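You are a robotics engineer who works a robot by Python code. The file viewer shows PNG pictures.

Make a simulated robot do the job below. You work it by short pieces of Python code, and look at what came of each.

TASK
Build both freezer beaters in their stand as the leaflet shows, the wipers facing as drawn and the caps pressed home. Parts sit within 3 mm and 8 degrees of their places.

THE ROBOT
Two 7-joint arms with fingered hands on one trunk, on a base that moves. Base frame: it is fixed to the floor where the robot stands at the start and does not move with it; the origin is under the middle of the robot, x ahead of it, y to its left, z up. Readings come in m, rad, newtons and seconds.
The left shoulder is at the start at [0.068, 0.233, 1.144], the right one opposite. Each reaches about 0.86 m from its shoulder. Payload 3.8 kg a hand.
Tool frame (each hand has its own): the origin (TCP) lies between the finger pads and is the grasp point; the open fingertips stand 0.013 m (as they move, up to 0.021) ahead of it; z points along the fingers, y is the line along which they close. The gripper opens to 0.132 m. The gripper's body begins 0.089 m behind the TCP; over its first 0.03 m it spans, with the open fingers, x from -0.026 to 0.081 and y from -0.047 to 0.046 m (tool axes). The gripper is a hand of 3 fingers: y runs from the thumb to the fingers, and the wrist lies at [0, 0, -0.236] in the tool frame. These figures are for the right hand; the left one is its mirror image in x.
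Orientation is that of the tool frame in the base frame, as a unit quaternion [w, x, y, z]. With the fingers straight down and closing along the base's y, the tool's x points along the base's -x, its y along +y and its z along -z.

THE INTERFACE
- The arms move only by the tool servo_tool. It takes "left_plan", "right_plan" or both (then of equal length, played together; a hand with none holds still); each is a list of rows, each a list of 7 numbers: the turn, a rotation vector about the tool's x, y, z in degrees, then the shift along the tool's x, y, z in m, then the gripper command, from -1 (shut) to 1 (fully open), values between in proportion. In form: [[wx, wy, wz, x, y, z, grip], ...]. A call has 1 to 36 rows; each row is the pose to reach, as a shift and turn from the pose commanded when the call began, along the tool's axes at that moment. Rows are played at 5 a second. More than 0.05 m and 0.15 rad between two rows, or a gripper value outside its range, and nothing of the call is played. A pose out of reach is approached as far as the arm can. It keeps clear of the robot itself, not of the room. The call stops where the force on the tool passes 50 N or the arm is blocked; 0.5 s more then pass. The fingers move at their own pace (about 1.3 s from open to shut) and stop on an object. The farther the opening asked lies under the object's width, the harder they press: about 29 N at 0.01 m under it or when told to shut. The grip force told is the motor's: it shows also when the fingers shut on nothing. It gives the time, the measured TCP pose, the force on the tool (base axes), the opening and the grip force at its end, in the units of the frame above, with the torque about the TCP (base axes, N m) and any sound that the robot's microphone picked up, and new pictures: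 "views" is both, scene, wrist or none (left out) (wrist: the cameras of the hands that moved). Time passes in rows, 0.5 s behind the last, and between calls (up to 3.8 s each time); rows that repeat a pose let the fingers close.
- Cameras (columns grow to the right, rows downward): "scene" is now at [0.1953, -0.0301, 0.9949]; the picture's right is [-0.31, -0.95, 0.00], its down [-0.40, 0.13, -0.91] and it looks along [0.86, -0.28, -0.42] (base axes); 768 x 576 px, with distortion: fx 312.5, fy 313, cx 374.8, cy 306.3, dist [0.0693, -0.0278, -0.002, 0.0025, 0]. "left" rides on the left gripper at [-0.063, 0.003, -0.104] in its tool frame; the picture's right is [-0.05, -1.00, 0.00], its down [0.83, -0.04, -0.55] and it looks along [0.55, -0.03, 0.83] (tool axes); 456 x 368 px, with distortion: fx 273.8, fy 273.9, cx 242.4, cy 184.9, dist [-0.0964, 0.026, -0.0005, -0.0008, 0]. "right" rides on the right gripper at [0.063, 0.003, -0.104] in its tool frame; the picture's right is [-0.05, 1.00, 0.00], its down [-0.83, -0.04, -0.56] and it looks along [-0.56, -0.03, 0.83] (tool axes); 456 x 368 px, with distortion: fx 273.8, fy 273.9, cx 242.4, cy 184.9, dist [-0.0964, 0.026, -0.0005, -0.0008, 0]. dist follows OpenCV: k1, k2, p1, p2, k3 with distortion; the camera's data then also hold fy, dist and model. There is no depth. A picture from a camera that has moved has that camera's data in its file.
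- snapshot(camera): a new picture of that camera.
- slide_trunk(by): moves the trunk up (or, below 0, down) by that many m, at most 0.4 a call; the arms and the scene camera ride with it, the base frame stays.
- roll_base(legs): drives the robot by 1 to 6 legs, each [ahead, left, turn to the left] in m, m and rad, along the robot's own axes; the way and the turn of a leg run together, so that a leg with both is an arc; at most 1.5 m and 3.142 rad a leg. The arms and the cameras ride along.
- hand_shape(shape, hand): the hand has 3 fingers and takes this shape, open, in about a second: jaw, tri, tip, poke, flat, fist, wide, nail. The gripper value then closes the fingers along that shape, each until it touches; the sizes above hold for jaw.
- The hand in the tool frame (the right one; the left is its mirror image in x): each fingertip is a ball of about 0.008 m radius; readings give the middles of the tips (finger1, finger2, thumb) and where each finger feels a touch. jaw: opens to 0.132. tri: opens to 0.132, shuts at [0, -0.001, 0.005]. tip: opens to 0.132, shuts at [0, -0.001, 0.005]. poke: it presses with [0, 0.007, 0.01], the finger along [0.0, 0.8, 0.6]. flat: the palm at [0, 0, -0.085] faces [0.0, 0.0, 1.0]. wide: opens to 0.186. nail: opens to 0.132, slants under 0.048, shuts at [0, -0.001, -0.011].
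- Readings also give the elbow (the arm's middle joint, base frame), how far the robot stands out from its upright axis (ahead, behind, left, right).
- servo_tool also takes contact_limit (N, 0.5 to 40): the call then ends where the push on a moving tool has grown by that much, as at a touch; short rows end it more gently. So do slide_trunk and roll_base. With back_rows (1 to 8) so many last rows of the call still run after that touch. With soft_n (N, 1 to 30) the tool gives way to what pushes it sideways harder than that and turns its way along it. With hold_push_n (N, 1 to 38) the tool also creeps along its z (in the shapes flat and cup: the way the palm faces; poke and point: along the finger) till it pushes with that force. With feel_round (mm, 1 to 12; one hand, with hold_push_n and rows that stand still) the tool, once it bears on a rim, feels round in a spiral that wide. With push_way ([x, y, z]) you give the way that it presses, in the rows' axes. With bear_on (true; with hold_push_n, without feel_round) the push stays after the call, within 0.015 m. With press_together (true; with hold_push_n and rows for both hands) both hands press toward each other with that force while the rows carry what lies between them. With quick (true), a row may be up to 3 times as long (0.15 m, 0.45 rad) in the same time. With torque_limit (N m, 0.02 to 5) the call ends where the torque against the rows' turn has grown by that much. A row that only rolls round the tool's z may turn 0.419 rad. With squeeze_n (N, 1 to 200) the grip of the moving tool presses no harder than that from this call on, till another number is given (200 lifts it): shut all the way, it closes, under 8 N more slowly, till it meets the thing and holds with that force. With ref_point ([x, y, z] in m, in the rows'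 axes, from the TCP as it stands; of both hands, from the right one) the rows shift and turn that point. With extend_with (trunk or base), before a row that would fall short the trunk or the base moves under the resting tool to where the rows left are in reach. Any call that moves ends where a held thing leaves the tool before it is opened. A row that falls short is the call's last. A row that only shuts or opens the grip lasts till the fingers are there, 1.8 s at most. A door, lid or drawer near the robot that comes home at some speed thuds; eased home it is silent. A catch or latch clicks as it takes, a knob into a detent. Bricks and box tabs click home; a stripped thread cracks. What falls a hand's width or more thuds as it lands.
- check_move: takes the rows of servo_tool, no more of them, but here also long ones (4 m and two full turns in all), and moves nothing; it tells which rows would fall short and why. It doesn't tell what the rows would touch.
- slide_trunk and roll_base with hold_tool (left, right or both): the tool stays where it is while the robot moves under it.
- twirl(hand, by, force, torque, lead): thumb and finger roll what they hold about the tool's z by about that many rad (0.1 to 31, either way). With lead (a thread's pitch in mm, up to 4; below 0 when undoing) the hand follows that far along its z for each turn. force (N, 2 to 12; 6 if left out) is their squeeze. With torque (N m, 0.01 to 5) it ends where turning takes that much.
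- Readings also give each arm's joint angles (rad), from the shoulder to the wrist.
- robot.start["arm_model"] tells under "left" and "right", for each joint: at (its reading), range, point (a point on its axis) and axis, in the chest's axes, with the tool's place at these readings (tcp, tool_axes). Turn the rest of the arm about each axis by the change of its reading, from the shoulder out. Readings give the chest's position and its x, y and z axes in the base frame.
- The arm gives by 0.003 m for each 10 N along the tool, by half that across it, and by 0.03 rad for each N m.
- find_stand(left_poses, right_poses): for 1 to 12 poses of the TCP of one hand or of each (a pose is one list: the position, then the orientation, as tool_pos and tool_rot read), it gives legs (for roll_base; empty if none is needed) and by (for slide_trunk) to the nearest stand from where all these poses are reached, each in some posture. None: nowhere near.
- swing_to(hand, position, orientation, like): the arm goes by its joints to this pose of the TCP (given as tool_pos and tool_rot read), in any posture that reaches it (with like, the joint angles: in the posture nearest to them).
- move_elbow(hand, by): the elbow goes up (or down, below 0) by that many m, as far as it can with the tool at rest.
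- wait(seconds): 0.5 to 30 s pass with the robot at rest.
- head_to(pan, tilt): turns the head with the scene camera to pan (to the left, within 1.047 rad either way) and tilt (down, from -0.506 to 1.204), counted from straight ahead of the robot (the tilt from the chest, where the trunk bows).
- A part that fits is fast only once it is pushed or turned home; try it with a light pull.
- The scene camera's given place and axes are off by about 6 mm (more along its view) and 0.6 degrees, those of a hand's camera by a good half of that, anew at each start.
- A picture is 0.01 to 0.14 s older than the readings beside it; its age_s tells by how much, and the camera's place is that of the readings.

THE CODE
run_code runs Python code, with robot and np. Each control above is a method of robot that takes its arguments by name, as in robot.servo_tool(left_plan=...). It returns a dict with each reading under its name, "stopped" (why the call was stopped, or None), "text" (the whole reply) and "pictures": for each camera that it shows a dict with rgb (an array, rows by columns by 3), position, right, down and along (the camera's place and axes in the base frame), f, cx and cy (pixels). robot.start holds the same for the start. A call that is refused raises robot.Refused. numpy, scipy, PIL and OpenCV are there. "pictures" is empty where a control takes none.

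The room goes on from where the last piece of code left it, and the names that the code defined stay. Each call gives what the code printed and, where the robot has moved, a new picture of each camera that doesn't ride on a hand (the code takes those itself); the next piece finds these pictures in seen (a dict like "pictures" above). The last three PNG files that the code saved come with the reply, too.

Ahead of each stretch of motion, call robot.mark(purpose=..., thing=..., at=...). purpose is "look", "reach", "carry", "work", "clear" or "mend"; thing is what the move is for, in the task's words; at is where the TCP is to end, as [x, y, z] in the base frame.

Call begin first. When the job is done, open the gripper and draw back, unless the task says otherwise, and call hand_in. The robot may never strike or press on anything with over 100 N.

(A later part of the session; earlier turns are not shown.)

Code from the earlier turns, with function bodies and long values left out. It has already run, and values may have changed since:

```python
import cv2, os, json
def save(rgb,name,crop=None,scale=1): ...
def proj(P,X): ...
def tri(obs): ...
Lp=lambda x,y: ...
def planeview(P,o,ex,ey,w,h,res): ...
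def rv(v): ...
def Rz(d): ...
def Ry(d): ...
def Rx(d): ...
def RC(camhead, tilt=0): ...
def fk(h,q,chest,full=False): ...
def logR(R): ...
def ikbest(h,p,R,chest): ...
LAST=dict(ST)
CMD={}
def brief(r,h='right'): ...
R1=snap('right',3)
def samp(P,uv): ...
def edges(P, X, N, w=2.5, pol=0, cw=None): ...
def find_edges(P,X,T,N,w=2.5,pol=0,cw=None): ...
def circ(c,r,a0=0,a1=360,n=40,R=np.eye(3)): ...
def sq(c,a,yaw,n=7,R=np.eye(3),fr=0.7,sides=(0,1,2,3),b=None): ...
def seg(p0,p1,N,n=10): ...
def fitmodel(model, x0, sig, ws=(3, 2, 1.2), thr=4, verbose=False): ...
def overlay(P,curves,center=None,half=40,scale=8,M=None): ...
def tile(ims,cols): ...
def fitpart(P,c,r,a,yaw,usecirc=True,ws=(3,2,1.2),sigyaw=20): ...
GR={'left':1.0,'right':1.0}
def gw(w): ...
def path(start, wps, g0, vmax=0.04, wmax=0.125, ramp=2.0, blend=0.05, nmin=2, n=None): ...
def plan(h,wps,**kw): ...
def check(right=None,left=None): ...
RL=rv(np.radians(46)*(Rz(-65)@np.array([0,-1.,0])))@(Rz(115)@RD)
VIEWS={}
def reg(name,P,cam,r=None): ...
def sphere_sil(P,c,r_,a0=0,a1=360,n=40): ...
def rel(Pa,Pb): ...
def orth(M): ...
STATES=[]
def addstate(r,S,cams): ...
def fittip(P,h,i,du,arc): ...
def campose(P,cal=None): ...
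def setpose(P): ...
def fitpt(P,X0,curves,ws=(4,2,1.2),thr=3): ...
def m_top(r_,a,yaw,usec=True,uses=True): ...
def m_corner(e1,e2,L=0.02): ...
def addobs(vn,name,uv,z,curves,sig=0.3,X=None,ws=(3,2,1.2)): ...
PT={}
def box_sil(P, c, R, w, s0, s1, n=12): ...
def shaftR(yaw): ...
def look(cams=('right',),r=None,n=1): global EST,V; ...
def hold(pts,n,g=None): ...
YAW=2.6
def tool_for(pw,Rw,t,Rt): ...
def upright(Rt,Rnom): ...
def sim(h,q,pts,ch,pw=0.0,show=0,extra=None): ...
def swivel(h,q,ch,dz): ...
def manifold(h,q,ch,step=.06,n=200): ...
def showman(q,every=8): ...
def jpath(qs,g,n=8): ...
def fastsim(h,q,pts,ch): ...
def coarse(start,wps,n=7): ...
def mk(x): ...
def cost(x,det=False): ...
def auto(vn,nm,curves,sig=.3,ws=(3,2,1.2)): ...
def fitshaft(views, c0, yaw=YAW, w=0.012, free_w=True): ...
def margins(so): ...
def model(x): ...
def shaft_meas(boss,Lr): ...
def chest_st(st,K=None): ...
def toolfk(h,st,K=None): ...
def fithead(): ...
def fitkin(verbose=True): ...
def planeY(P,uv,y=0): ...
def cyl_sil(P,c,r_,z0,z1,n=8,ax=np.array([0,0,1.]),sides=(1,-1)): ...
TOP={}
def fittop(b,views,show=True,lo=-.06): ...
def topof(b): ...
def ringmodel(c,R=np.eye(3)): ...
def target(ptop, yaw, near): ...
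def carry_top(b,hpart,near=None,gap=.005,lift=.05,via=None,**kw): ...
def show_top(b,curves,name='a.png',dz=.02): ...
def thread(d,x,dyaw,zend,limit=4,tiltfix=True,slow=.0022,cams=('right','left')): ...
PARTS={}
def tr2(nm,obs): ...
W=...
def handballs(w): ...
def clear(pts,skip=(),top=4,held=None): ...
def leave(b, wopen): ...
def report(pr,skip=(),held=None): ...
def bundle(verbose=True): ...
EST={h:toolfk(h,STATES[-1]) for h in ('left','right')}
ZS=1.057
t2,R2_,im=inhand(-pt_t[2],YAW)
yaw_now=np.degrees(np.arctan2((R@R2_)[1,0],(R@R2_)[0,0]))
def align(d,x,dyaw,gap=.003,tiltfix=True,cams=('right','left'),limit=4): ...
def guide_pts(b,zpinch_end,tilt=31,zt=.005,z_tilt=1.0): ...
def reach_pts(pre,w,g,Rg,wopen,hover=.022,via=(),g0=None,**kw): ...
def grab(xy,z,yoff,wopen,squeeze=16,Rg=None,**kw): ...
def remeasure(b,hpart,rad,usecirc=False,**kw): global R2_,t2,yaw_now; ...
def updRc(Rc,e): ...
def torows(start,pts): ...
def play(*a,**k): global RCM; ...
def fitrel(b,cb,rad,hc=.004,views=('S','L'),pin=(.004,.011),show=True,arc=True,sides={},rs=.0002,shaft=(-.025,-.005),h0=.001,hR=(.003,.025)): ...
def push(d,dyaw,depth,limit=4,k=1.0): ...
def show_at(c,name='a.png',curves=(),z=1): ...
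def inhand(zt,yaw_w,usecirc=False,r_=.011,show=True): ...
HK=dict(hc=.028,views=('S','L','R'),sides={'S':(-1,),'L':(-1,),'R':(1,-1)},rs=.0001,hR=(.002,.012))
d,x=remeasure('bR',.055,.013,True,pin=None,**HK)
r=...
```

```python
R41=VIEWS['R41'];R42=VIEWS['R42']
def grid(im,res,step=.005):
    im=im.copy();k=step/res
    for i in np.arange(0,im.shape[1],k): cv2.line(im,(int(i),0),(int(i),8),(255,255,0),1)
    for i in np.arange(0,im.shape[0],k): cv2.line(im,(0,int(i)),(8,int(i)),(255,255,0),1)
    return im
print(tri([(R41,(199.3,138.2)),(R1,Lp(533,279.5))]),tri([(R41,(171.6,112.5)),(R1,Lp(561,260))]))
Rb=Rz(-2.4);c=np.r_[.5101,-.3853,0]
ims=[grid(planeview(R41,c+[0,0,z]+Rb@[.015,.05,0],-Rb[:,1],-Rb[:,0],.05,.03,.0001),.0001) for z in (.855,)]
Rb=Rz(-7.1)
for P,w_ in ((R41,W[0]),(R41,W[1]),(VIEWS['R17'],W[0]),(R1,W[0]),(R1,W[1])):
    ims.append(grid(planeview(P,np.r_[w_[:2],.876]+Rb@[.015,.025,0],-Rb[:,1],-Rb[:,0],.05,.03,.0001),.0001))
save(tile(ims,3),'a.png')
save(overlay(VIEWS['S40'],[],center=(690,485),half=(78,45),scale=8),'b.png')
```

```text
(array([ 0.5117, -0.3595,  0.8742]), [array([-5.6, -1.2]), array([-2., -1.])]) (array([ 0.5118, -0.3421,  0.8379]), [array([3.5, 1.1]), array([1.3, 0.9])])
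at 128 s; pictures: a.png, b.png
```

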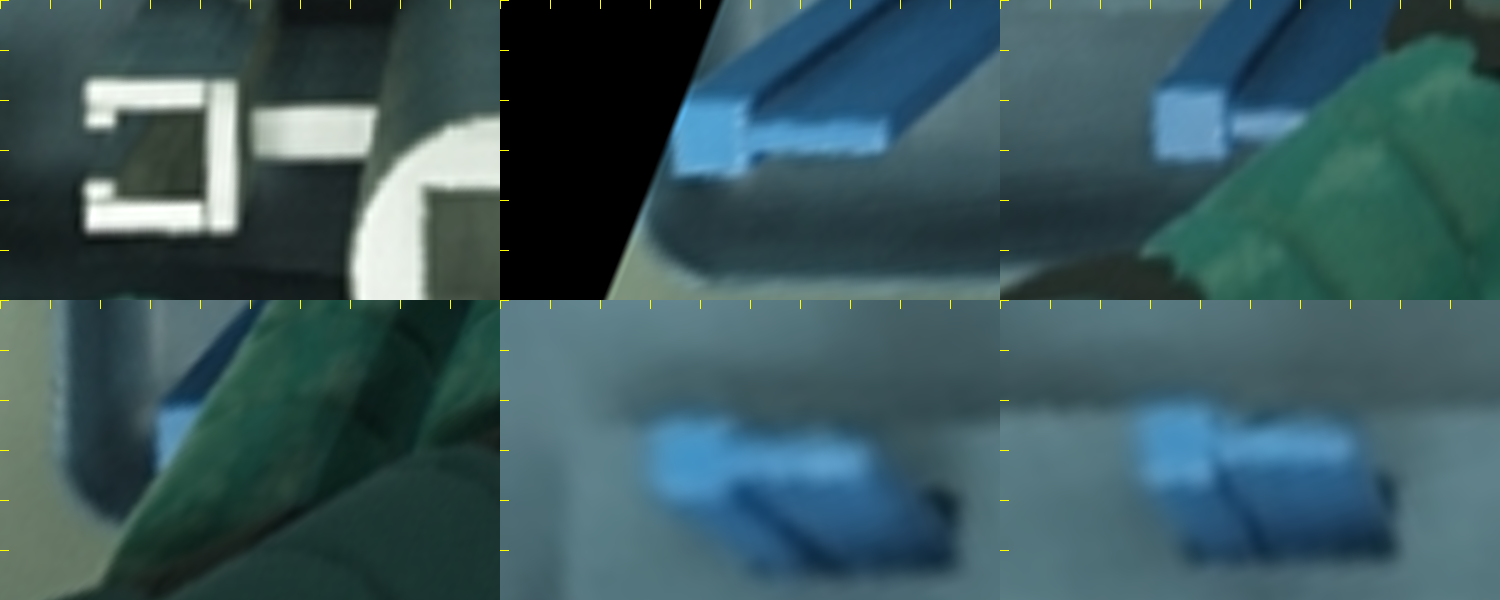

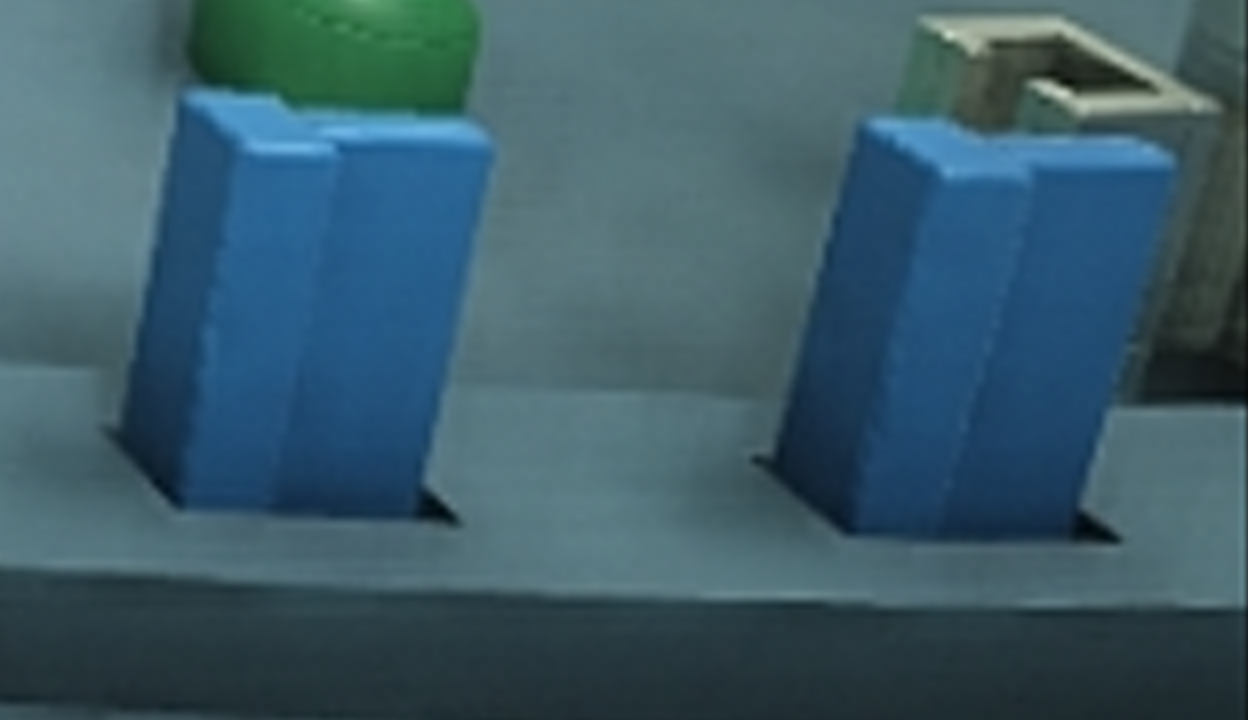

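```python
PARTS['LhR']=(PT['bR'][:2],.013,.941,0);PARTS['LpR']=(PT['bR'][:2]+Rz(YAW)[:2,1]*.034,.010,.917,0)
BW,BL,BT=.0075,.014,.003
def wiper_top(c,R):
    # c: middle of the spine's top; R x-axis points along the blade
    o=[sq(c,BW,0,5,R,.6,(1,2,3))];cb=c+R[:,0]*(BW/2+BL/2)
    o.append(sq(cb+R[:,0]*.0005,BL-.001,0,7,R,.75,(1,3),BT));o.append(sq(cb,BL,0,2,R,.3,(0,),BT));return o
def fitwtop(P,c,head,ws=(5,2.5,1.2)):
    def model(x): return [(P,e,0) for e in wiper_top(np.r_[x[:2],c[2]],Rz(x[2]))]
    x,info=fitmodel(model,[c[0],c[1],head],[.005,.005,8],ws,thr=2)
    return x,info,overlay(P,[m[1][0] for m in model(x)],half=40,scale=6)
ZW=.876;WH=-97.1
WP=[]
for w_ in W: WP.append(np.r_[w_[:2]+[0,.0017],ZW])
for i,dv in ((0,(.0015,.0038)),(1,(.0025,.0058))):
    x,info,im=fitwtop(R41,np.r_[W[i][:2]+Rz(-7.1)[:2,:2]@dv,ZW],WH,(3,2,1.2));print(x,info);WP[i]=np.r_[x[:2],ZW]
def wgrasp(bead,head,tilt,depth,off=.007):
    Rg=RC(head,tilt);return bead+Rz(head)[:,0]*off-[0,0,depth]-Rg[:,2]*.0045,Rg
g,Rg=wgrasp(WP[0],WH,20,.009)
p,R=EST['right']
pr=reach_pts([(p,R,gw(.042))],[(p-R[:,2]*.075,R,None),([.59,-.13,1.0],RC(-35,22),None)],g,Rg,.026,hover=.024)
so=report(pr)
robot.mark(purpose='clear',thing='second lower wiper holder',at=[float(v) for v in p-R[:,2]*.075])
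robot.mark(purpose='reach',thing='wiper',at=[float(v) for v in g])
check(pr)
r=play(pr,cams=('right','left'),squeeze_n=16)
x,info,im=fitwtop(V['R'],WP[0],WH);print(x,info,WP[0])
save(np.hstack([cv2.resize(V['R']['rgb'],(595,480),interpolation=cv2.INTER_CUBIC),im]),'a.png')
```

```text
[  0.4885  -0.244  -97.0773] (0.16, 24, 31)
[  0.4818  -0.2979 -98.2357] (0.37, 23, 31)
rows 20 margins [1.   0.57 0.99 0.04 1.46 0.16 1.85] err 0.0 elbow z 1.16 1.23 end [ 1.67  1.98 -1.57  2.47 -1.4   0.86  1.15]
[('LhR', 5, 0), ('sR', 7, 1), ('w1', 8, 19), ('LpR', 12, 0)]
20 rows: every row is in reach
right fingertips at the last pose, as now bent (base frame): [[0.469, -0.26, 0.885], [0.471, -0.237, 0.892], [0.504, -0.253, 0.89]]
S47 r t 134.4 stop:  | pos [ 0.4873 -0.2546  0.8961] err [-0.1 -2.2  0.9] [-0.24 -0.07  0.23] F [0.0, 0.3, 0.6] T [-0.03, -0.02, -0.02] w 0.0245 gf 0.2 elb [ 0.33 -0.57  1.23] q [1.635, 1.991, -1.529, 2.475, -1.388, 0.869, 1.136] pitch 19.94
[  0.4864  -0.2423 -90.4321] (0.62, 20, 31) [ 0.4885 -0.244   0.876 ]
at 134 s; pictures: scene, a.png
```

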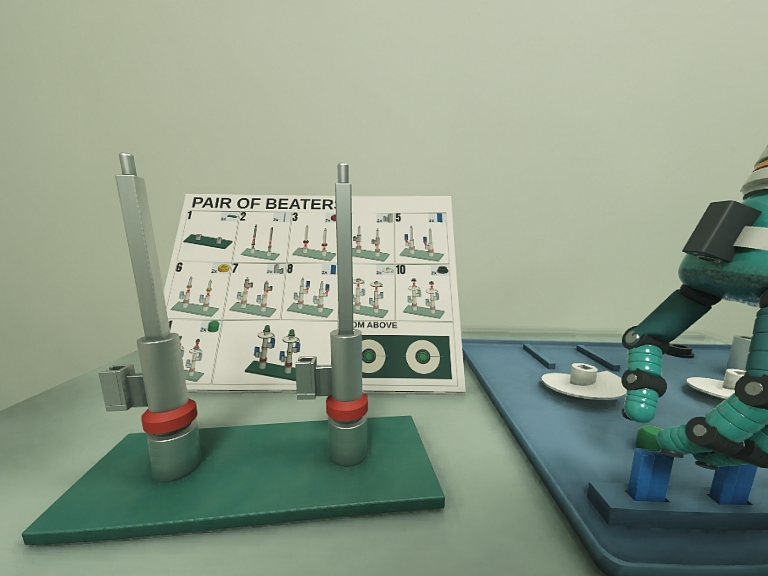

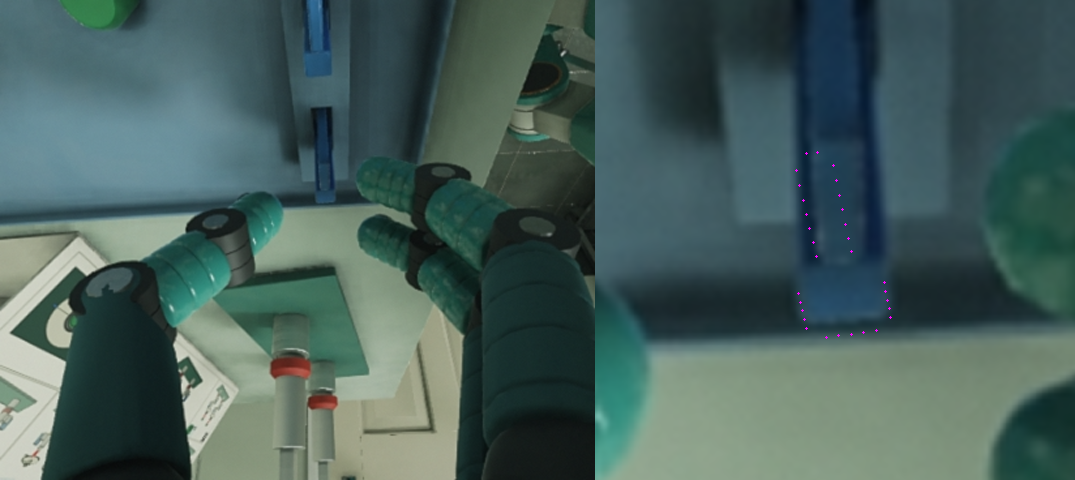

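```python
BT=.004
from scipy.spatial import ConvexHull
def wiper_corners(c,R,L):
    pr_=[(-BW/2,-BW/2),(-BW/2,BW/2),(BW/2,BW/2),(BW/2,-BW/2),(BW/2+BL,BT/2),(BW/2+BL,-BT/2)]
    return np.array([c+R@[a,b,z] for z in (0,-L) for a,b in pr_])
BLUE=(-1,0,1)
def wiper_sil(P,c,R,s0,s1,top=True,bottom=None,n=6):
    # outline edges between depths s0..s1 under the top; optional top / bottom outline
    X=wiper_corners(c,R,s1);o=[];u=np.cross(R[:,2],c-P['position']);u/=np.linalg.norm(u)
    v=X[:6]-P['position'];k=(v@u)/np.linalg.norm(v-np.outer(v@R[:,2],R[:,2]),axis=1)
    for i,sg in ((k.argmin(),-1),(k.argmax(),1)): o.append(seg(X[i]-R[:,2]*s0,X[i]-R[:,2]*s1,u*sg,n))
    for on,L,lo in ((top,0.02,0),(bottom,bottom,6)):
        if not on: continue
        Xc=wiper_corners(c,R,L);uv=proj(P,Xc);hv=list(ConvexHull(uv).vertices)
        for a,b in zip(hv,hv[1:]+hv[:1]):
            if lo<=a<lo+6 and lo<=b<lo+6 and (a%6,b%6) in ((0,1),(1,0),(1,2),(2,1),(0,3),(3,0),(4,5),(5,4)):
                m=(Xc[a]+Xc[b])/2;o.append(seg(m+(Xc[a]-m)*.6,m+(Xc[b]-m)*.6,m-Xc.mean(0),3))
    return o
def fitwiper(views,c,head,sig=(.005,.005,.002,3,1,1),ws=(4,2.5,1.2)):
    def geo(x): return np.array(x[:3]),Rx(x[4])@Ry(x[5])@Rz(x[3])
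    def model(x): return [(P,e,-1,BLUE) for P,a,b,t,bt in views for e in wiper_sil(P,*geo(x),a,b,t,bt)]
    # the outline's make-up must stay fixed during a solve, so solve small steps from the current guess
    x=np.array([*c,head,0,0.]);
    for w in ws:
        M0=model(x);c0,R0_=geo(x);loc=[(m[0],[(m[1][0]-c0)@R0_,m[1][1]@R0_,m[1][2]@R0_]) for m in M0]
        def mod2(y):
            c_,R_=geo(y);return [(P,(l[0]@R_.T+c_,l[1]@R_.T,l[2]@R_.T),-1,BLUE) for P,l in loc]
        x,info=fitmodel(mod2,x,sig,(w,),thr=1.5)
    ims=[overlay(P,[m[1][0] for m in mod2(x) if m[0] is P],half=42,scale=5) for P,*_ in views]
    return x,info,ims
x,info,ims=fitwiper([(V['R'],.002,.028,True,None),(VIEWS['S46'],.002,.03,True,None),(R41,.002,.028,False,None),(R1,.002,.028,True,None)],WP[0],WH)
print(x,info,fitmodel.sd);save(tile(ims,4),'a.png')
```

```text
[  0.4867  -0.2416   0.874  -93.7894   0.8364   0.636 ] (0.5, 63, 66) [0.0001 0.0001 0.0001 0.3854 0.4421 0.3168]
at 134 s; pictures: a.png
```

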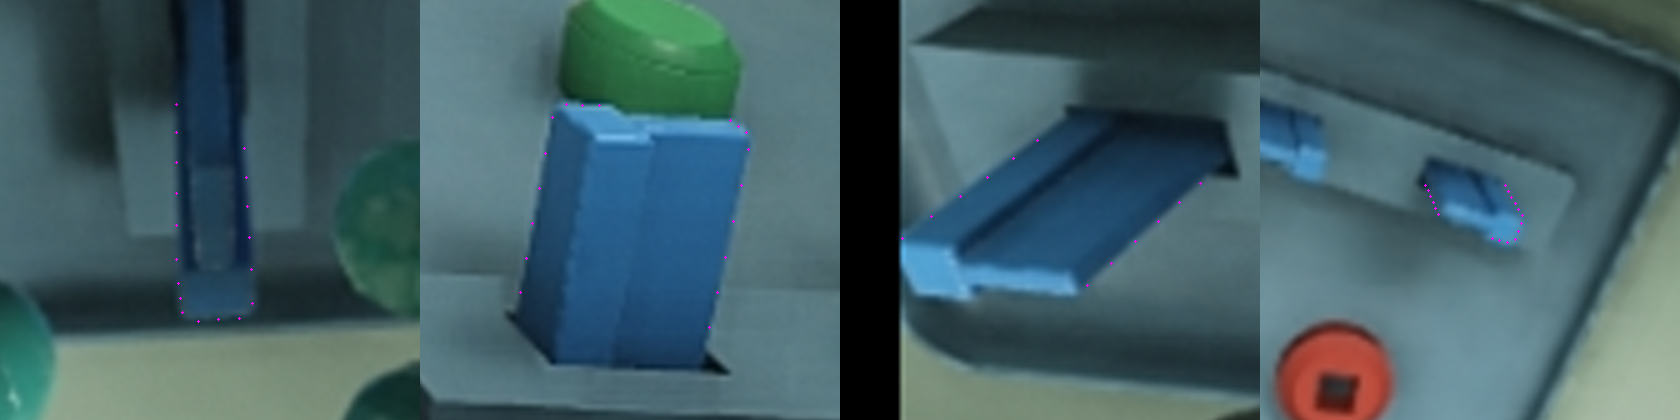

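```python
BW=.008;ZW=.8745
bead=np.r_[x[:2],ZW];g,Rg=wgrasp(bead,WH,20,.009)
pts=plan('right',[(g+[0,0,.008],Rg,gw(.022)),(g,Rg,gw(.022))],vmax=.012,blend=.006,ramp=1.5)
r=play(hold(hold(pts,1),2,-1),squeeze_n=10);print(r['right_fingertips'])
save(np.hstack([overlay(V['R'],[],center=(246,160),half=60,scale=5),overlay(V['S'],[],center=(660,460),half=60,scale=5)]),'a.png')
```

```text
S48 r t 137.0 stop:  | pos [ 0.4875 -0.2484  0.8693] err [ 1.8  1.7 -0.4] [-0.17 -0.18 -0.34] F [-0.8, 0.6, 0.6] T [-0.01, 0.01, 0.03] w 0.0028 gf 9.6 elb [ 0.34 -0.56  1.22] q [1.573, 1.93, -1.559, 2.473, -1.51, 0.799, 1.218] pitch 19.95
  >> right_mean force: [-0.1, -0.04, 0.09] | right_touch: [[0.0118, 0.0033, 0.0052], [-0.0089, 0.0057, 0.0042], [-0.0007, -0.0029, 0.0046]]
[[0.0116, 0.0094, 0.0044], [-0.0116, 0.0096, 0.0046], [0.0004, -0.0091, 0.0044]]
at 137 s; pictures: scene, a.png
```

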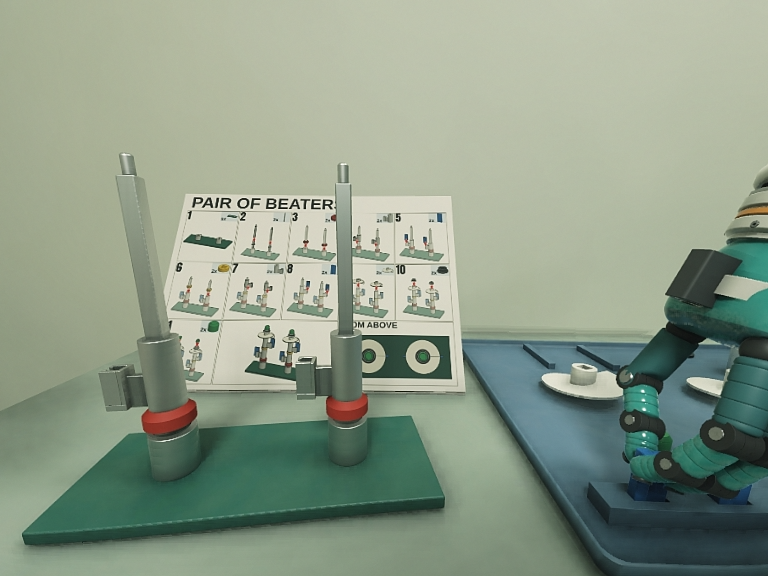

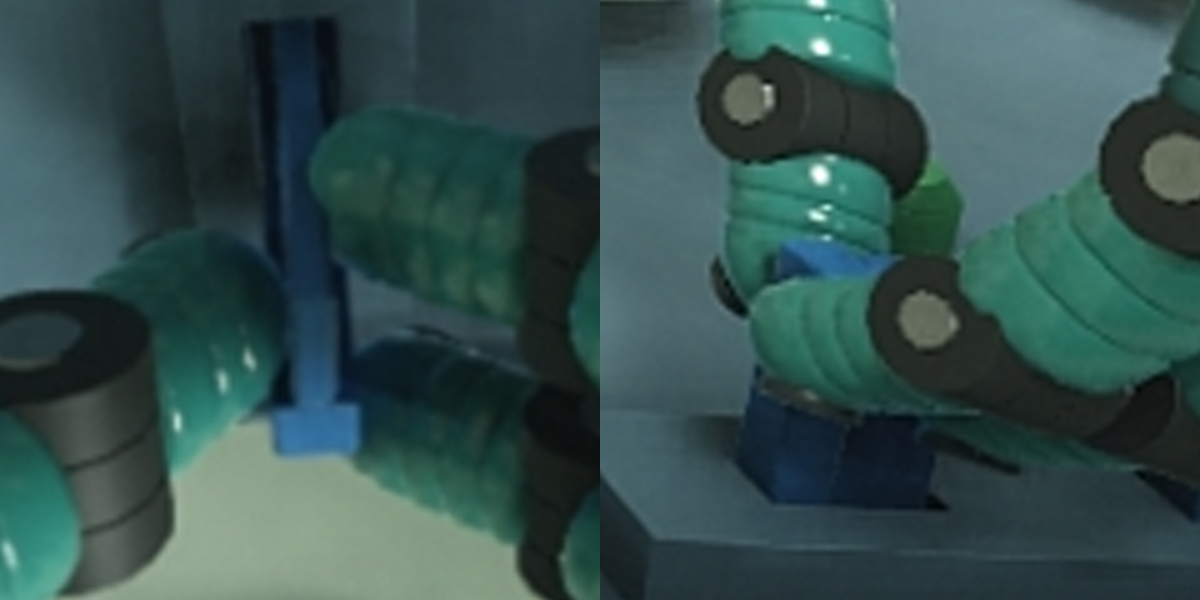

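```python
p,R=EST['right']
x,info,ims=fitwiper([(V['R'],.022,.03,True,None)],bead,WH,sig=(.003,.001,.0003,.5,1,1));print(x,info)
w_t=R.T@(np.r_[x[:2],ZW]-p);w_R=R.T@Rz(WH);print(w_t)
PK={}
def pocket_edges(P,c,R):
    # c: middle of the pocket's top; R x-axis points out through the slit
    o=box_sil(P,c,R,.015,-.028,-.003,8);u=np.cross([0,0,1.],c-P['position']);res=[]
    for e,sg in zip(o,(-1,1)):
        if (e[2][0]@R[:,0])>-.3: res.append(e)
    for k in range(4):
        Rk=R@Rz(90*k);facing=Rk[:,0]@(P['position']-c)>0
        if k==0: continue
        if not facing and k!=2: res.append(sq(c,.015,90*k,5,R,.7,(0,)))
        if facing and k!=2:
            X,T_,N=sq(c-R[:,2]*.032,.015,90*k,5,R,.7,(0,));res.append((X,T_,N))
    return res
def fitpocket(views,c,head,tilt=(0,0),ws=(4,2,1.2)):
    def model(x): return [(P,e,0) for P in views for e in pocket_edges(P,np.array(x[:3]),Rx(tilt[0])@Ry(tilt[1])@Rz(head))]
    x,info=fitmodel(model,list(c),[.004,.004,.003],ws)
    return x,info,[overlay(P,[m[1][0] for m in model(x) if m[0] is P],half=30,scale=7) for P in views]
S47,L47=VIEWS['S47'],VIEWS['L47']
_=fittop('bL',[S47,L47],lo=-.05);_=fittop('bR',[S47,L47],lo=-.05)
def axis_at(b,z):
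    f=np.r_[PT[b][:2],.849];t=topof(b);return f+(t-f)*(z-f[2])/(t[2]-f[2])
def shaft_R(b):
    a=topof(b)-np.r_[PT[b][:2],.849];a/=np.linalg.norm(a);return rv(np.cross([0,0,1.],a))
ims2=[]
for b in ('bL','bR'):
    c=axis_at(b,.917)+shaft_R(b)@Rz(YAW+90)[:,0]*.034;tl=np.degrees(logR(shaft_R(b)))[:2]
    x_,info,im=fitpocket([S47,L47],c,YAW+90,tl);print(b,c,x_,info,tl);PK[b]=x_;ims2+=im
save(tile(ims+ims2,5),'a.png')
ch=chest_st(STATES[-1])
pe,Re=tool_for(PK['bL']+[0,0,.056],shaft_R('bL')@Rz(YAW+90),w_t,w_R);print(pe,fk('right',LAST['right_joint angles'],ch,True)[2][1])
for dz in (-.03,0,.06,.12,.18): print(dz,ikbest('right',pe+[0,0,dz],Re,ch)[:2])
```

```text
[  0.4869  -0.2403   0.8739 -97.6844   1.6768   2.1954] (0.4, 15, 18)
[-0.0092  0.0017 -0.0022]
bL [ 0.5457  0.1059  1.0552 20.6016  0.0133 -1.5072 -0.0414  0.0041] (0.12, 50, 80) sd yaw 0.95
bR [ 0.5505 -0.0359  1.0548  2.3433  0.0118  0.0944 -0.1467  0.0041] (0.23, 72, 72) sd yaw 1.05
bL [0.5433 0.1384 0.9167] [0.5419 0.1356 0.9194] (0.19, 26, 36) [-0.6004  0.3186]
bR [ 0.5491 -0.0022  0.9169] [ 0.5467 -0.0033  0.9203] (0.23, 26, 36) [-0.1145 -0.0792]
[0.5399 0.1433 0.9701] [ 0.2253 -0.2731  1.1335]
-0.03 (array([ 2.2127,  0.1048, -1.6499,  0.8736, -1.1993,  1.7504, -1.7665]), np.float64(1.5100665727558131e-15))
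0 (array([ 2.2688,  0.1164, -1.6543,  0.8583, -1.1525,  1.7841, -1.7868]), np.float64(2.4938349938228196e-15))
0.06 (array([ 2.3718,  0.1206, -1.6606,  0.7799, -1.0776,  1.8696, -1.8485]), np.float64(2.178416646716125e-14))
0.12 (array([ 2.4759,  0.0824, -1.713 ,  0.6096, -0.9923,  1.973 , -1.9612]), np.float64(7.586687619004265e-12))
0.18 (array([ 2.6841, -0.0661, -2.5656,  0.3781, -0.1873,  2.0071, -2.2577]), np.float64(0.009420021913833426))
at 137 s; pictures: none, as the robot has not moved
```

```python
def fittop(b,views,lo=-.03,show=False):
    best=None
    for dy in (0,.005,-.005):
      for dx in (0,.004,-.004):
        c0=np.r_[PT[b][:2]+[dx,dy],ZS]
        def model(x):
            c=np.r_[x[:2],ZS];a=c-np.r_[PT[b][:2],.849];a/=np.linalg.norm(a);R=rv(np.cross([0,0,1.],a))@Rz(YAW);o=[]
            for P in views:
                o+=[(P,e,0) for e in cyl_sil(P,c,.004,.003,.011,6,a)]
                if lo: o+=[(P,e,0) for e in box_sil(P,c,R,.01175,lo,-.004,10)]
            return o
        x,info=fitmodel(model,c0[:2],[.01,.01],ws=(3.5,2,1.2));sc=info[1]/info[2]-(info[0] if info[0] is not None else 9)
        if best is None or sc>best[0]: best=(sc,x,info)
        if sc>.68:break
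      if best[0]>.68:break
    _,x,info=best;TOP[b]=(np.r_[x,ZS],YAW);print(b,'top',x,'off boss mm',np.round((x-PT[b][:2])*1e3,1),info)
fittop('bL',[S47,L47]);fittop('bR',[S47,L47])
ims2=[]
for b in ('bL','bR'):
    c=axis_at(b,.919)+shaft_R(b)@Rz(YAW+90)[:,0]*.033;tl=np.degrees(logR(shaft_R(b)))[:2]
    x_,info,im=fitpocket([S47,L47],c,YAW+90,tl);print(b,c,x_,info,tl);PK[b]=x_;ims2+=im
save(tile(ims2,4),'a.png')
```

```text
bL top [0.5447 0.1077] off boss mm [0.2 4. ] (0.31, 64, 64)
bR top [ 0.5505 -0.0359] off boss mm [-0.3  0.5] (0.27, 64, 64)
bL [0.5431 0.138  0.9184] [0.5418 0.1357 0.9195] (0.28, 25, 36) [-1.0983  0.0499]
bR [ 0.5492 -0.0032  0.9189] [ 0.5512 -0.0024  0.92  ] (0.48, 31, 36) [-0.1264 -0.071 ]
at 137 s; pictures: a.png
```

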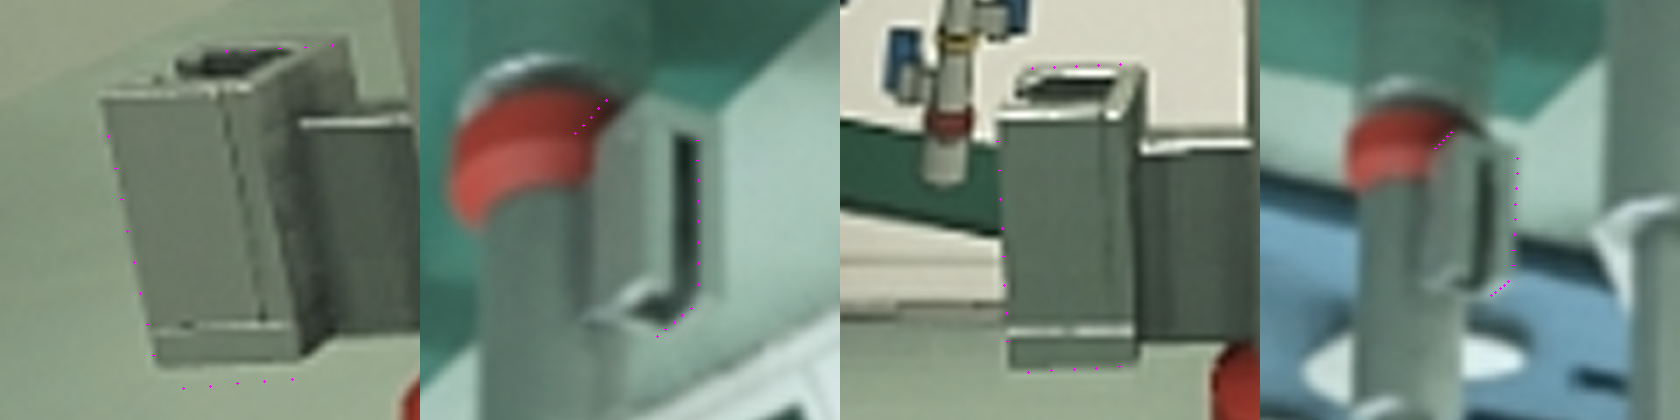

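```python
PK['bL']=np.array([.5431,.1385,.9195]);PK['bR']=np.array([.5495,-.0027,.92])
PARTS['sL']=(topof('bL')[:2],.009,1.072,0);PARTS['sR']=(topof('bR')[:2],.009,1.072,0);PARTS['LpL']=(PK['bL'][:2],.01,.92,0);PARTS['LpR']=(PK['bR'][:2],.01,.92,0)
def ptclear(X,rad,skip=()):
    out=[]
    for nm,(c,r_,zt,zb) in PARTS.items():
        if nm in skip: continue
        dr=np.linalg.norm(X[:,:2]-c,axis=1)-r_;dz=np.maximum(X[:,2]-zt,zb-X[:,2])
        dd=np.hypot(np.maximum(dr,0),np.maximum(dz,0))+np.minimum(np.maximum(dr,dz),0)-rad;out.append((nm,round(dd.min()*1e3),int(dd.argmin())))
    return sorted(out,key=lambda a:a[1])[:3]
def armclear(so):
    ch=chest_st(STATES[-1]);X=[]
    for q,e,el in so:
        wr=fk('right',q,ch,True)[2][5];X+=[el+(wr-el)*t for t in np.linspace(0,1,10)]
    return [(a,b,c//10) for a,b,c in ptclear(np.array(X),.05)]
def leftclear(pts,pl_,Rl_,wl=.085):
    Bl=handballs(wl)*[-1,1,1,1];XL=pl_+Bl[:,:3]@Rl_.T;m=9
    for p_,R_,g_ in pts:
        Br=handballs(.02);X=p_+Br[:,:3]@R_.T;m=min(m,(np.linalg.norm(X[:,None]-XL[None],axis=2)-Br[:,3,None]-Bl[None,:,3]).min())
    return round(m*1e3)
PARTS.pop('w1')
pe,Re=tool_for(PK['bL']+[0,0,.058],shaft_R('bL')@Rz(YAW+90),w_t,w_R)
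w=[(p+[0,0,.045],R,-1),([.53,-.19,1.06],RC(-45,12),-1),([.55,-.08,1.145],RC(10,5),-1),([.545,.11,1.145],RC(65,2),-1),([.542,.17,1.085],RC(88,10),-1),(pe+[0,.005,.035],Re,-1),(pe,Re,-1)]
pr=path((p,R),w,-1,blend=.04,vmax=.042,wmax=.135);so=report(pr,held=.003)
print('wiper',ptclear(np.array([a+b@(w_t+w_R@[.007,0,-.04]) for a,b,_ in pr[:-3]]),.014),'arm',armclear(so),'left now',leftclear(pr,*EST['left']))
camL=np.array([0.335,0.355,1.06]);RL2=Rz(10)@RL;pL2=camL-RL2@[-0.063,0.003,-0.104];print('left new',leftclear(pr,pL2,RL2),pL2)
pl=path(EST['left'],[(pL2,RL2,GR['left'])],GR['left'],n=10);CMD['left']=EST['left'];check(pr,pl)
```

```text
rows 30 margins [0.67 0.48 1.02 0.04 1.39 0.02 1.2 ] err 0.0 elbow z 1.18 1.27 end [ 2.14  0.08 -1.36  0.81 -1.46  1.94 -1.77]
[('sL', 10, 29), ('w2', 24, 0), ('LhL', 27, 29), ('LpL', 36, 29)]
wiper [('sL', 15, 23), ('sR', 25, 17), ('w2', 30, 0)] arm [('sL', 71, 29), ('sR', 81, 29), ('w2', 176, 0)] left now 30
left new 72 [0.4055 0.2596 1.0331]
30 rows: every row is in reach
left fingertips at the last pose, as now bent (base frame): [[0.361, 0.234, 1.021], [0.37, 0.22, 1.038], [0.45, 0.286, 1.03]]
right fingertips at the last pose, as now bent (base frame): [[0.55, 0.156, 0.961], [0.552, 0.134, 0.97], [0.533, 0.144, 0.967]]
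at 137 s; pictures: scene
```

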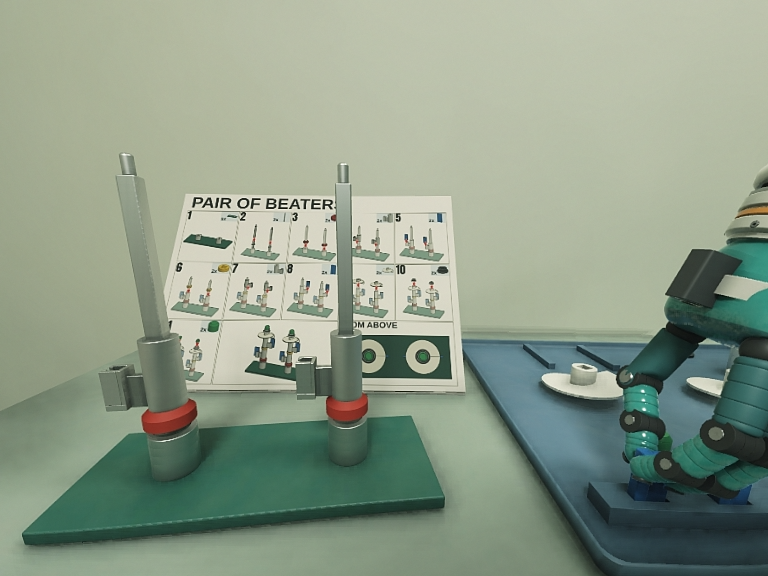

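```python
w[3]=([.545,.125,1.148],RC(68,2),-1);w[4]=([.542,.175,1.09],RC(88,10),-1)
pr=path((p,R),w,-1,blend=.035,vmax=.04,wmax=.135);so=report(pr,held=.003)
print('wiper',ptclear(np.array([a+b@(w_t+w_R@[.007,0,-.04]) for a,b,_ in pr[:-3]]),.014),'left',leftclear(pr,*EST['left']))
txt=robot.check_move(right_plan=torows(CMD['right'],pr))['text'];print(txt[:200])
if 'every row' in txt:
    robot.mark(purpose='carry',thing='wiper',at=[float(v) for v in pe-[0,0,.038]])
    r=play(hold(pr,1),cams=('right','left'))
    p,R=EST['right'];cw=p+R@w_t
    show_at(PK['bL']+[0,0,.01],curves=[sq(PK['bL'],.015,YAW)[0],sq(cw-[0,0,.05],.008,YAW)[0]],z=.8)
```

```text
rows 30 margins [0.65 0.47 1.02 0.03 1.39 0.02 1.2 ] err 0.0 elbow z 1.18 1.28 end [ 2.14  0.08 -1.36  0.81 -1.46  1.94 -1.77]
[('sL', 10, 29), ('w2', 24, 0), ('LhL', 27, 29), ('LpL', 36, 29)]
wiper [('sL', 26, 23), ('sR', 26, 16), ('w2', 30, 0)] left 30
every row is in reach
right fingertips at the last pose, as now bent (base frame): [[0.55, 0.156, 0.961], [0.552, 0.134, 0.97], [0.533, 0.144, 0.967]]
S49 r t 143.4 stop:  | pos [0.5396 0.1453 0.9714] err [-1.5 -0.9 -0.7] [ 0.52  0.56 -0.17] F [-0.4, 1.1, -0.9] T [0.01, 0.0, 0.0] w 0.004 gf 7.2 elb [ 0.46 -0.06  1.21] q [2.225, 0.105, -1.567, 0.833, -1.239, 1.831, -1.78] pitch 19.74
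  >> right_touch: [[0.0108, 0.003, 0.0044], [-0.0091, 0.0047, 0.0035], [0.0002, -0.0032, 0.0037]]
at 143 s; pictures: scene, a.png
```

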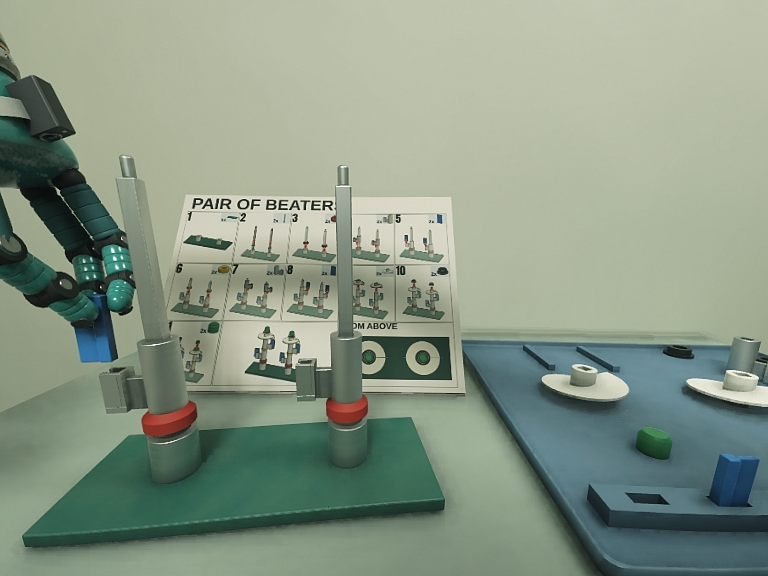

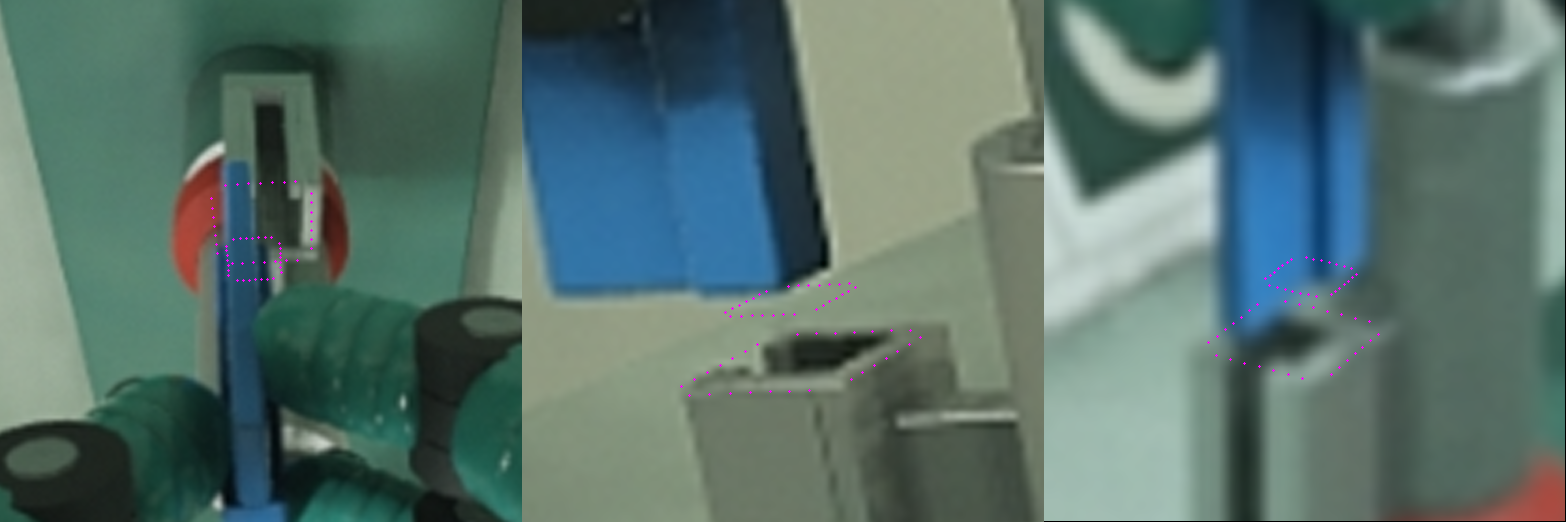

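```python
WL=.048;PH=.034
def pocket_edges(P,c,R):
    o=[];a=.0075;E=lambda p0,p1,N,n=6: seg(c+R@np.array(p0),c+R@np.array(p1),R@np.array(N,float),n)
    v=R.T@(P['position']-c);sy=np.sign(v[1])
    if P['cam']=='right':
        for s_ in (1,-1):
            o+=[(E([a,s_*a,-.032],[a,s_*a,-.02],[0,s_,0]),0),(E([a,s_*.0028,-.028],[a,s_*.0028,-.02],[0,s_,0]),1)]
        o.append((E([a,-.005,-PH],[a,.005,-PH],[0,0,-1]),0))
    elif P['cam']=='scene':
        o.append((E([a,sy*a if v[0]<a else -sy*a,-.03],[a,sy*a if v[0]<a else -sy*a,-.003],[1,0,0],10),0))
        o.append((E([-.004,sy*a,-PH],[.006,sy*a,-PH],[0,0,-1]),0))
    else:
        if v[0]>a:
            o+=[(E([a,.0028*sy,-.027],[a,.0028*sy,-.004],[0,sy,0],8),1)]
    return o
def fitpocket(views,c,head,tilt=(0,0),ws=(4,2,1.2)):
    def model(x): return [(P,e,pol) for P in views for e,pol in pocket_edges(P,np.array(x[:3]),Rx(tilt[0])@Ry(tilt[1])@Rz(head))]
    x,info=fitmodel(model,list(c),[.004,.004,.002],ws,thr=2.5)
    return x,info,model(x)
def wiper_meas(b,head,key,views='RSL',pviews='RSL',sR=(.036,.046),wL=True):
    p,R=EST['right'];c0=p+R@w_t;Rw0=R@w_R;tl=np.degrees(logR(shaft_R(b)))[:2]
    xp,ip,mp=fitpocket([V[k] for k in pviews],PK[key],head,tl)
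    h0=np.degrees(np.arctan2(Rw0[1,0],Rw0[0,0]));t0=np.degrees(logR(Rw0@Rz(h0).T))[:2]
    def geo(x):
        R_=Rx(x[4])@Ry(x[5])@Rz(x[3]);return np.array(x[:3])+R_[:,2]*WL,R_
    x=np.array([*(c0-Rw0[:,2]*WL),h0,*t0])
    spec={'R':(sR[0],sR[1],False,WL),'S':(.024,.046,False,WL),'L':(.024,.042,False,None)}
    for w_ in (5,3,2,1.2):
        c1,R1_=geo(x);loc=[(V[k],[(e[0]-c1)@R1_,e[1]@R1_,e[2]@R1_]) for k in views for e in wiper_sil(V[k],c1,R1_,*spec[k])]
        if 'R' in views:
            for s_ in (1,-1): loc.append((V['R'],list(seg([-.003,s_*BW/2,0],[.003,s_*BW/2,0],[0,s_,0],3))))
            loc.append((V['R'],list(seg([-BW/2,-.003,0],[-BW/2,.003,0],[-1,0,0],3))))
        def mod2(y):
            c_,R_=geo(y);return [(P,(l[0]@R_.T+c_,l[1]@R_.T,l[2]@R_.T),-1,BLUE) for P,l in loc]
        x,iw=fitmodel(mod2,x,[.005,.005,.003,3,2,2],(w_,),thr=1.5)
    d=x[:3]-xp
    print('pocket',xp,ip,'| wiper-pocket mm',np.round(d*1e3,2),'head',round(x[3],1),'tilt',np.round(x[4:],1),'want',np.round(tl,1),iw)
    md=mp+mod2(x)
    save(tile([overlay(V[k],[m[1][0] for m in md if m[0] is V[k]],center=proj(V[k],xp+[0,0,dz])[0],half=h_,scale=s_)[::d_,::d_] for k,h_,s_,d_,dz in (('R',87,3,1,.02),('S',43.5,6,1,0),('L',32.6,8,-1,0))],3),'a.png')
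    return d,x,xp
w_t=w_t+w_R@[0,0,0]
PK['bL']=np.array([.5445,.138,.920])
d,x,xp=wiper_meas('bL',YAW+90,'bL')
```

```text
pocket [0.545  0.1383 0.9218] (0.35, 54, 54) | wiper-pocket mm [-5.28  0.28  7.97] head 87.1 tilt [-1.7  1.6] want [-1.1  0. ] (0.47, 49, 57)
at 143 s; pictures: a.png
```

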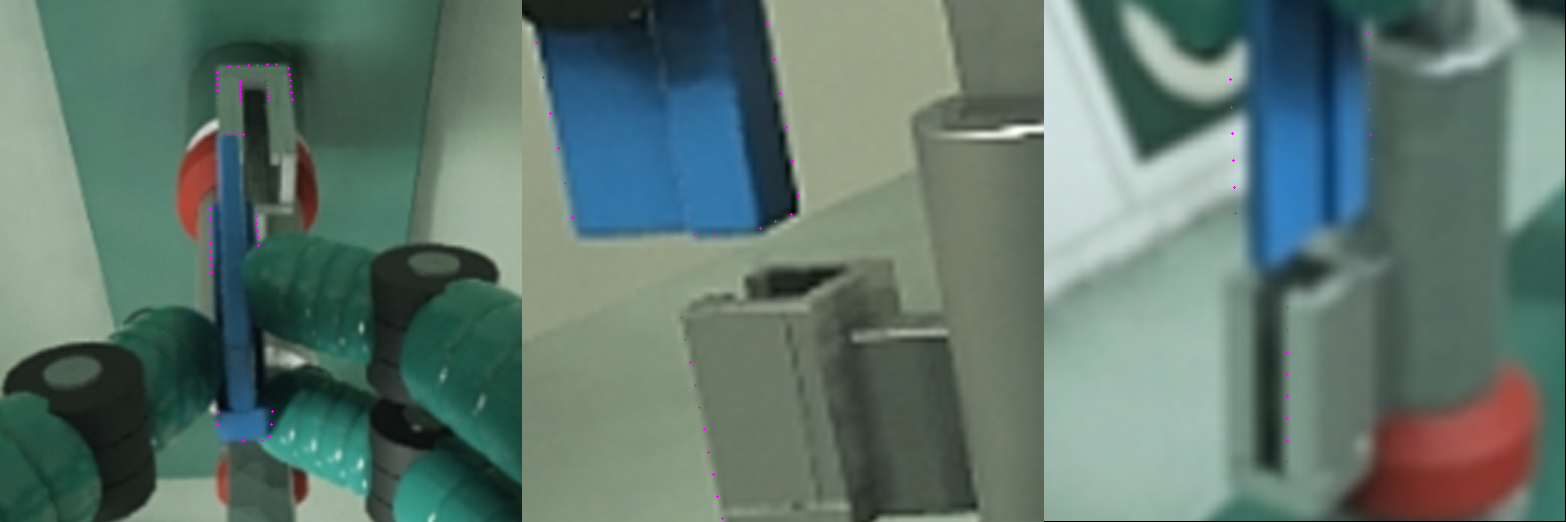

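```python
def wiper_meas(b,head,key,views='RSL',pviews='RSL',sR=(.036,.046),sb=(.038,.046),sS=(.024,.046),sL=(.024,.042)):
    p,R=EST['right'];c0=p+R@w_t;Rw0=R@w_R;tl=np.degrees(logR(shaft_R(b)))[:2]
    xp,ip,mp=fitpocket([V[k] for k in pviews],PK[key],head,tl)
    h0=np.degrees(np.arctan2(Rw0[1,0],Rw0[0,0]));t0=np.degrees(logR(Rw0@Rz(h0).T))[:2]
    def geo(x):
        R_=Rx(x[4])@Ry(x[5])@Rz(x[3]);return np.array(x[:3])+R_[:,2]*WL,R_
    spec={'R':(sR[0],sR[1],False,WL),'S':(*sS,False,WL),'L':(*sL,False,None)};best=None
    for dv in (0,.002,-.002):
        x=np.array([*(c0-Rw0[:,2]*WL+Rw0[:,1]*dv),h0,*t0])
        for w_ in (4,2.5,2,1.2):
            c1,R1_=geo(x);loc=[(V[k],[(e[0]-c1)@R1_,e[1]@R1_,e[2]@R1_]) for k in views for e in wiper_sil(V[k],c1,R1_,*spec[k])]
            if 'R' in views:
                for s_ in (1,-1):
                    loc.append((V['R'],list(seg([-.003,s_*BW/2,0],[.003,s_*BW/2,0],[0,s_,0],3))))
                    if sb: loc.append((V['R'],list(seg([BW/2+BL,s_*BT/2,-sb[0]],[BW/2+BL,s_*BT/2,-sb[1]],[0,s_,0],6))))
                loc.append((V['R'],list(seg([-BW/2,-.003,0],[-BW/2,.003,0],[-1,0,0],3))))
            def mod2(y):
                c_,R_=geo(y);return [(P,(l[0]@R_.T+c_,l[1]@R_.T,l[2]@R_.T),-1,BLUE) for P,l in loc]
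            x,iw=fitmodel(mod2,x,[.005,.005,.003,1.5,1.5,1.5],(w_,),thr=1.5)
        sc=iw[1]/iw[2]-iw[0]
        if best is None or sc>best[0]: best=(sc,x,iw,mod2(x))
    _,x,iw,mw=best;d=x[:3]-xp
    print('pocket',xp,ip,'| wiper-pocket mm',np.round(d*1e3,2),'head',round(x[3],1),'tilt',np.round(x[4:],1),'want',np.round(tl,1),iw)
    md=mp+mw
    save(tile([overlay(V[k],[m[1][0] for m in md if m[0] is V[k]],center=proj(V[k],xp+[0,0,dz])[0],half=h_,scale=s_)[::d_,::d_] for k,h_,s_,d_,dz in (('R',87,3,1,.02),('S',43.5,6,1,0),('L',32.6,8,-1,0))],3),'a.png')
    return d,x,xp
d,x,xp=wiper_meas('bL',YAW+90,'bL')
def wiper_align(b,head,d,x,xp,gap=.003,k=1.):
    global w_t,w_R
    p,R=EST['right'];Rw0=Rx(x[4])@Ry(x[5])@Rz(x[3]);w_t=R.T@(x[:3]+Rw0[:,2]*WL-p);w_R=R.T@Rw0
    Rw=shaft_R(b)@Rz(head);pe,Re=tool_for(xp+(1-k)*np.r_[d[:2],0]+Rw[:,2]*(WL+gap),Rw,w_t,w_R)
    return play(plan('right',[(pe,Re,-1)],nmin=3),cams=('right','left'),contact_limit=3)
PK['bL']=xp
if abs(x[3]-YAW-90)<4.5:
    r=wiper_align('bL',YAW+90,d,x,xp,k=.9);d,x,xp=wiper_meas('bL',YAW+90,'bL')
```

```text
pocket [0.545  0.1383 0.9218] (0.35, 54, 54) | wiper-pocket mm [-5.13  0.24  7.93] head 92.2 tilt [-1.7  1.1] want [-1.1  0. ] (0.45, 54, 66)
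S50 r t 144.3 stop:  | pos [0.544  0.1452 0.9663] err [ 0.6  0.5 -0.3] [-0.2  -0.11  0.03] F [0.3, -0.1, 0.0] T [0.01, -0.02, 0.0] w 0.0041 gf 7.0 elb [ 0.47 -0.06  1.21] q [2.22, 0.113, -1.574, 0.855, -1.257, 1.808, -1.775] pitch 19.74
  >> right_touch: [[0.0114, 0.0024, 0.0037], [-0.0093, 0.0045, 0.0041], [-0.0005, -0.0026, 0.0035]]
pocket [0.5448 0.1381 0.9217] (0.42, 46, 54) | wiper-pocket mm [0.27 0.82 2.91] head 92.5 tilt [-1.3  0.2] want [-1.1  0. ] (0.36, 52, 66)
at 144 s; pictures: scene, a.png
```

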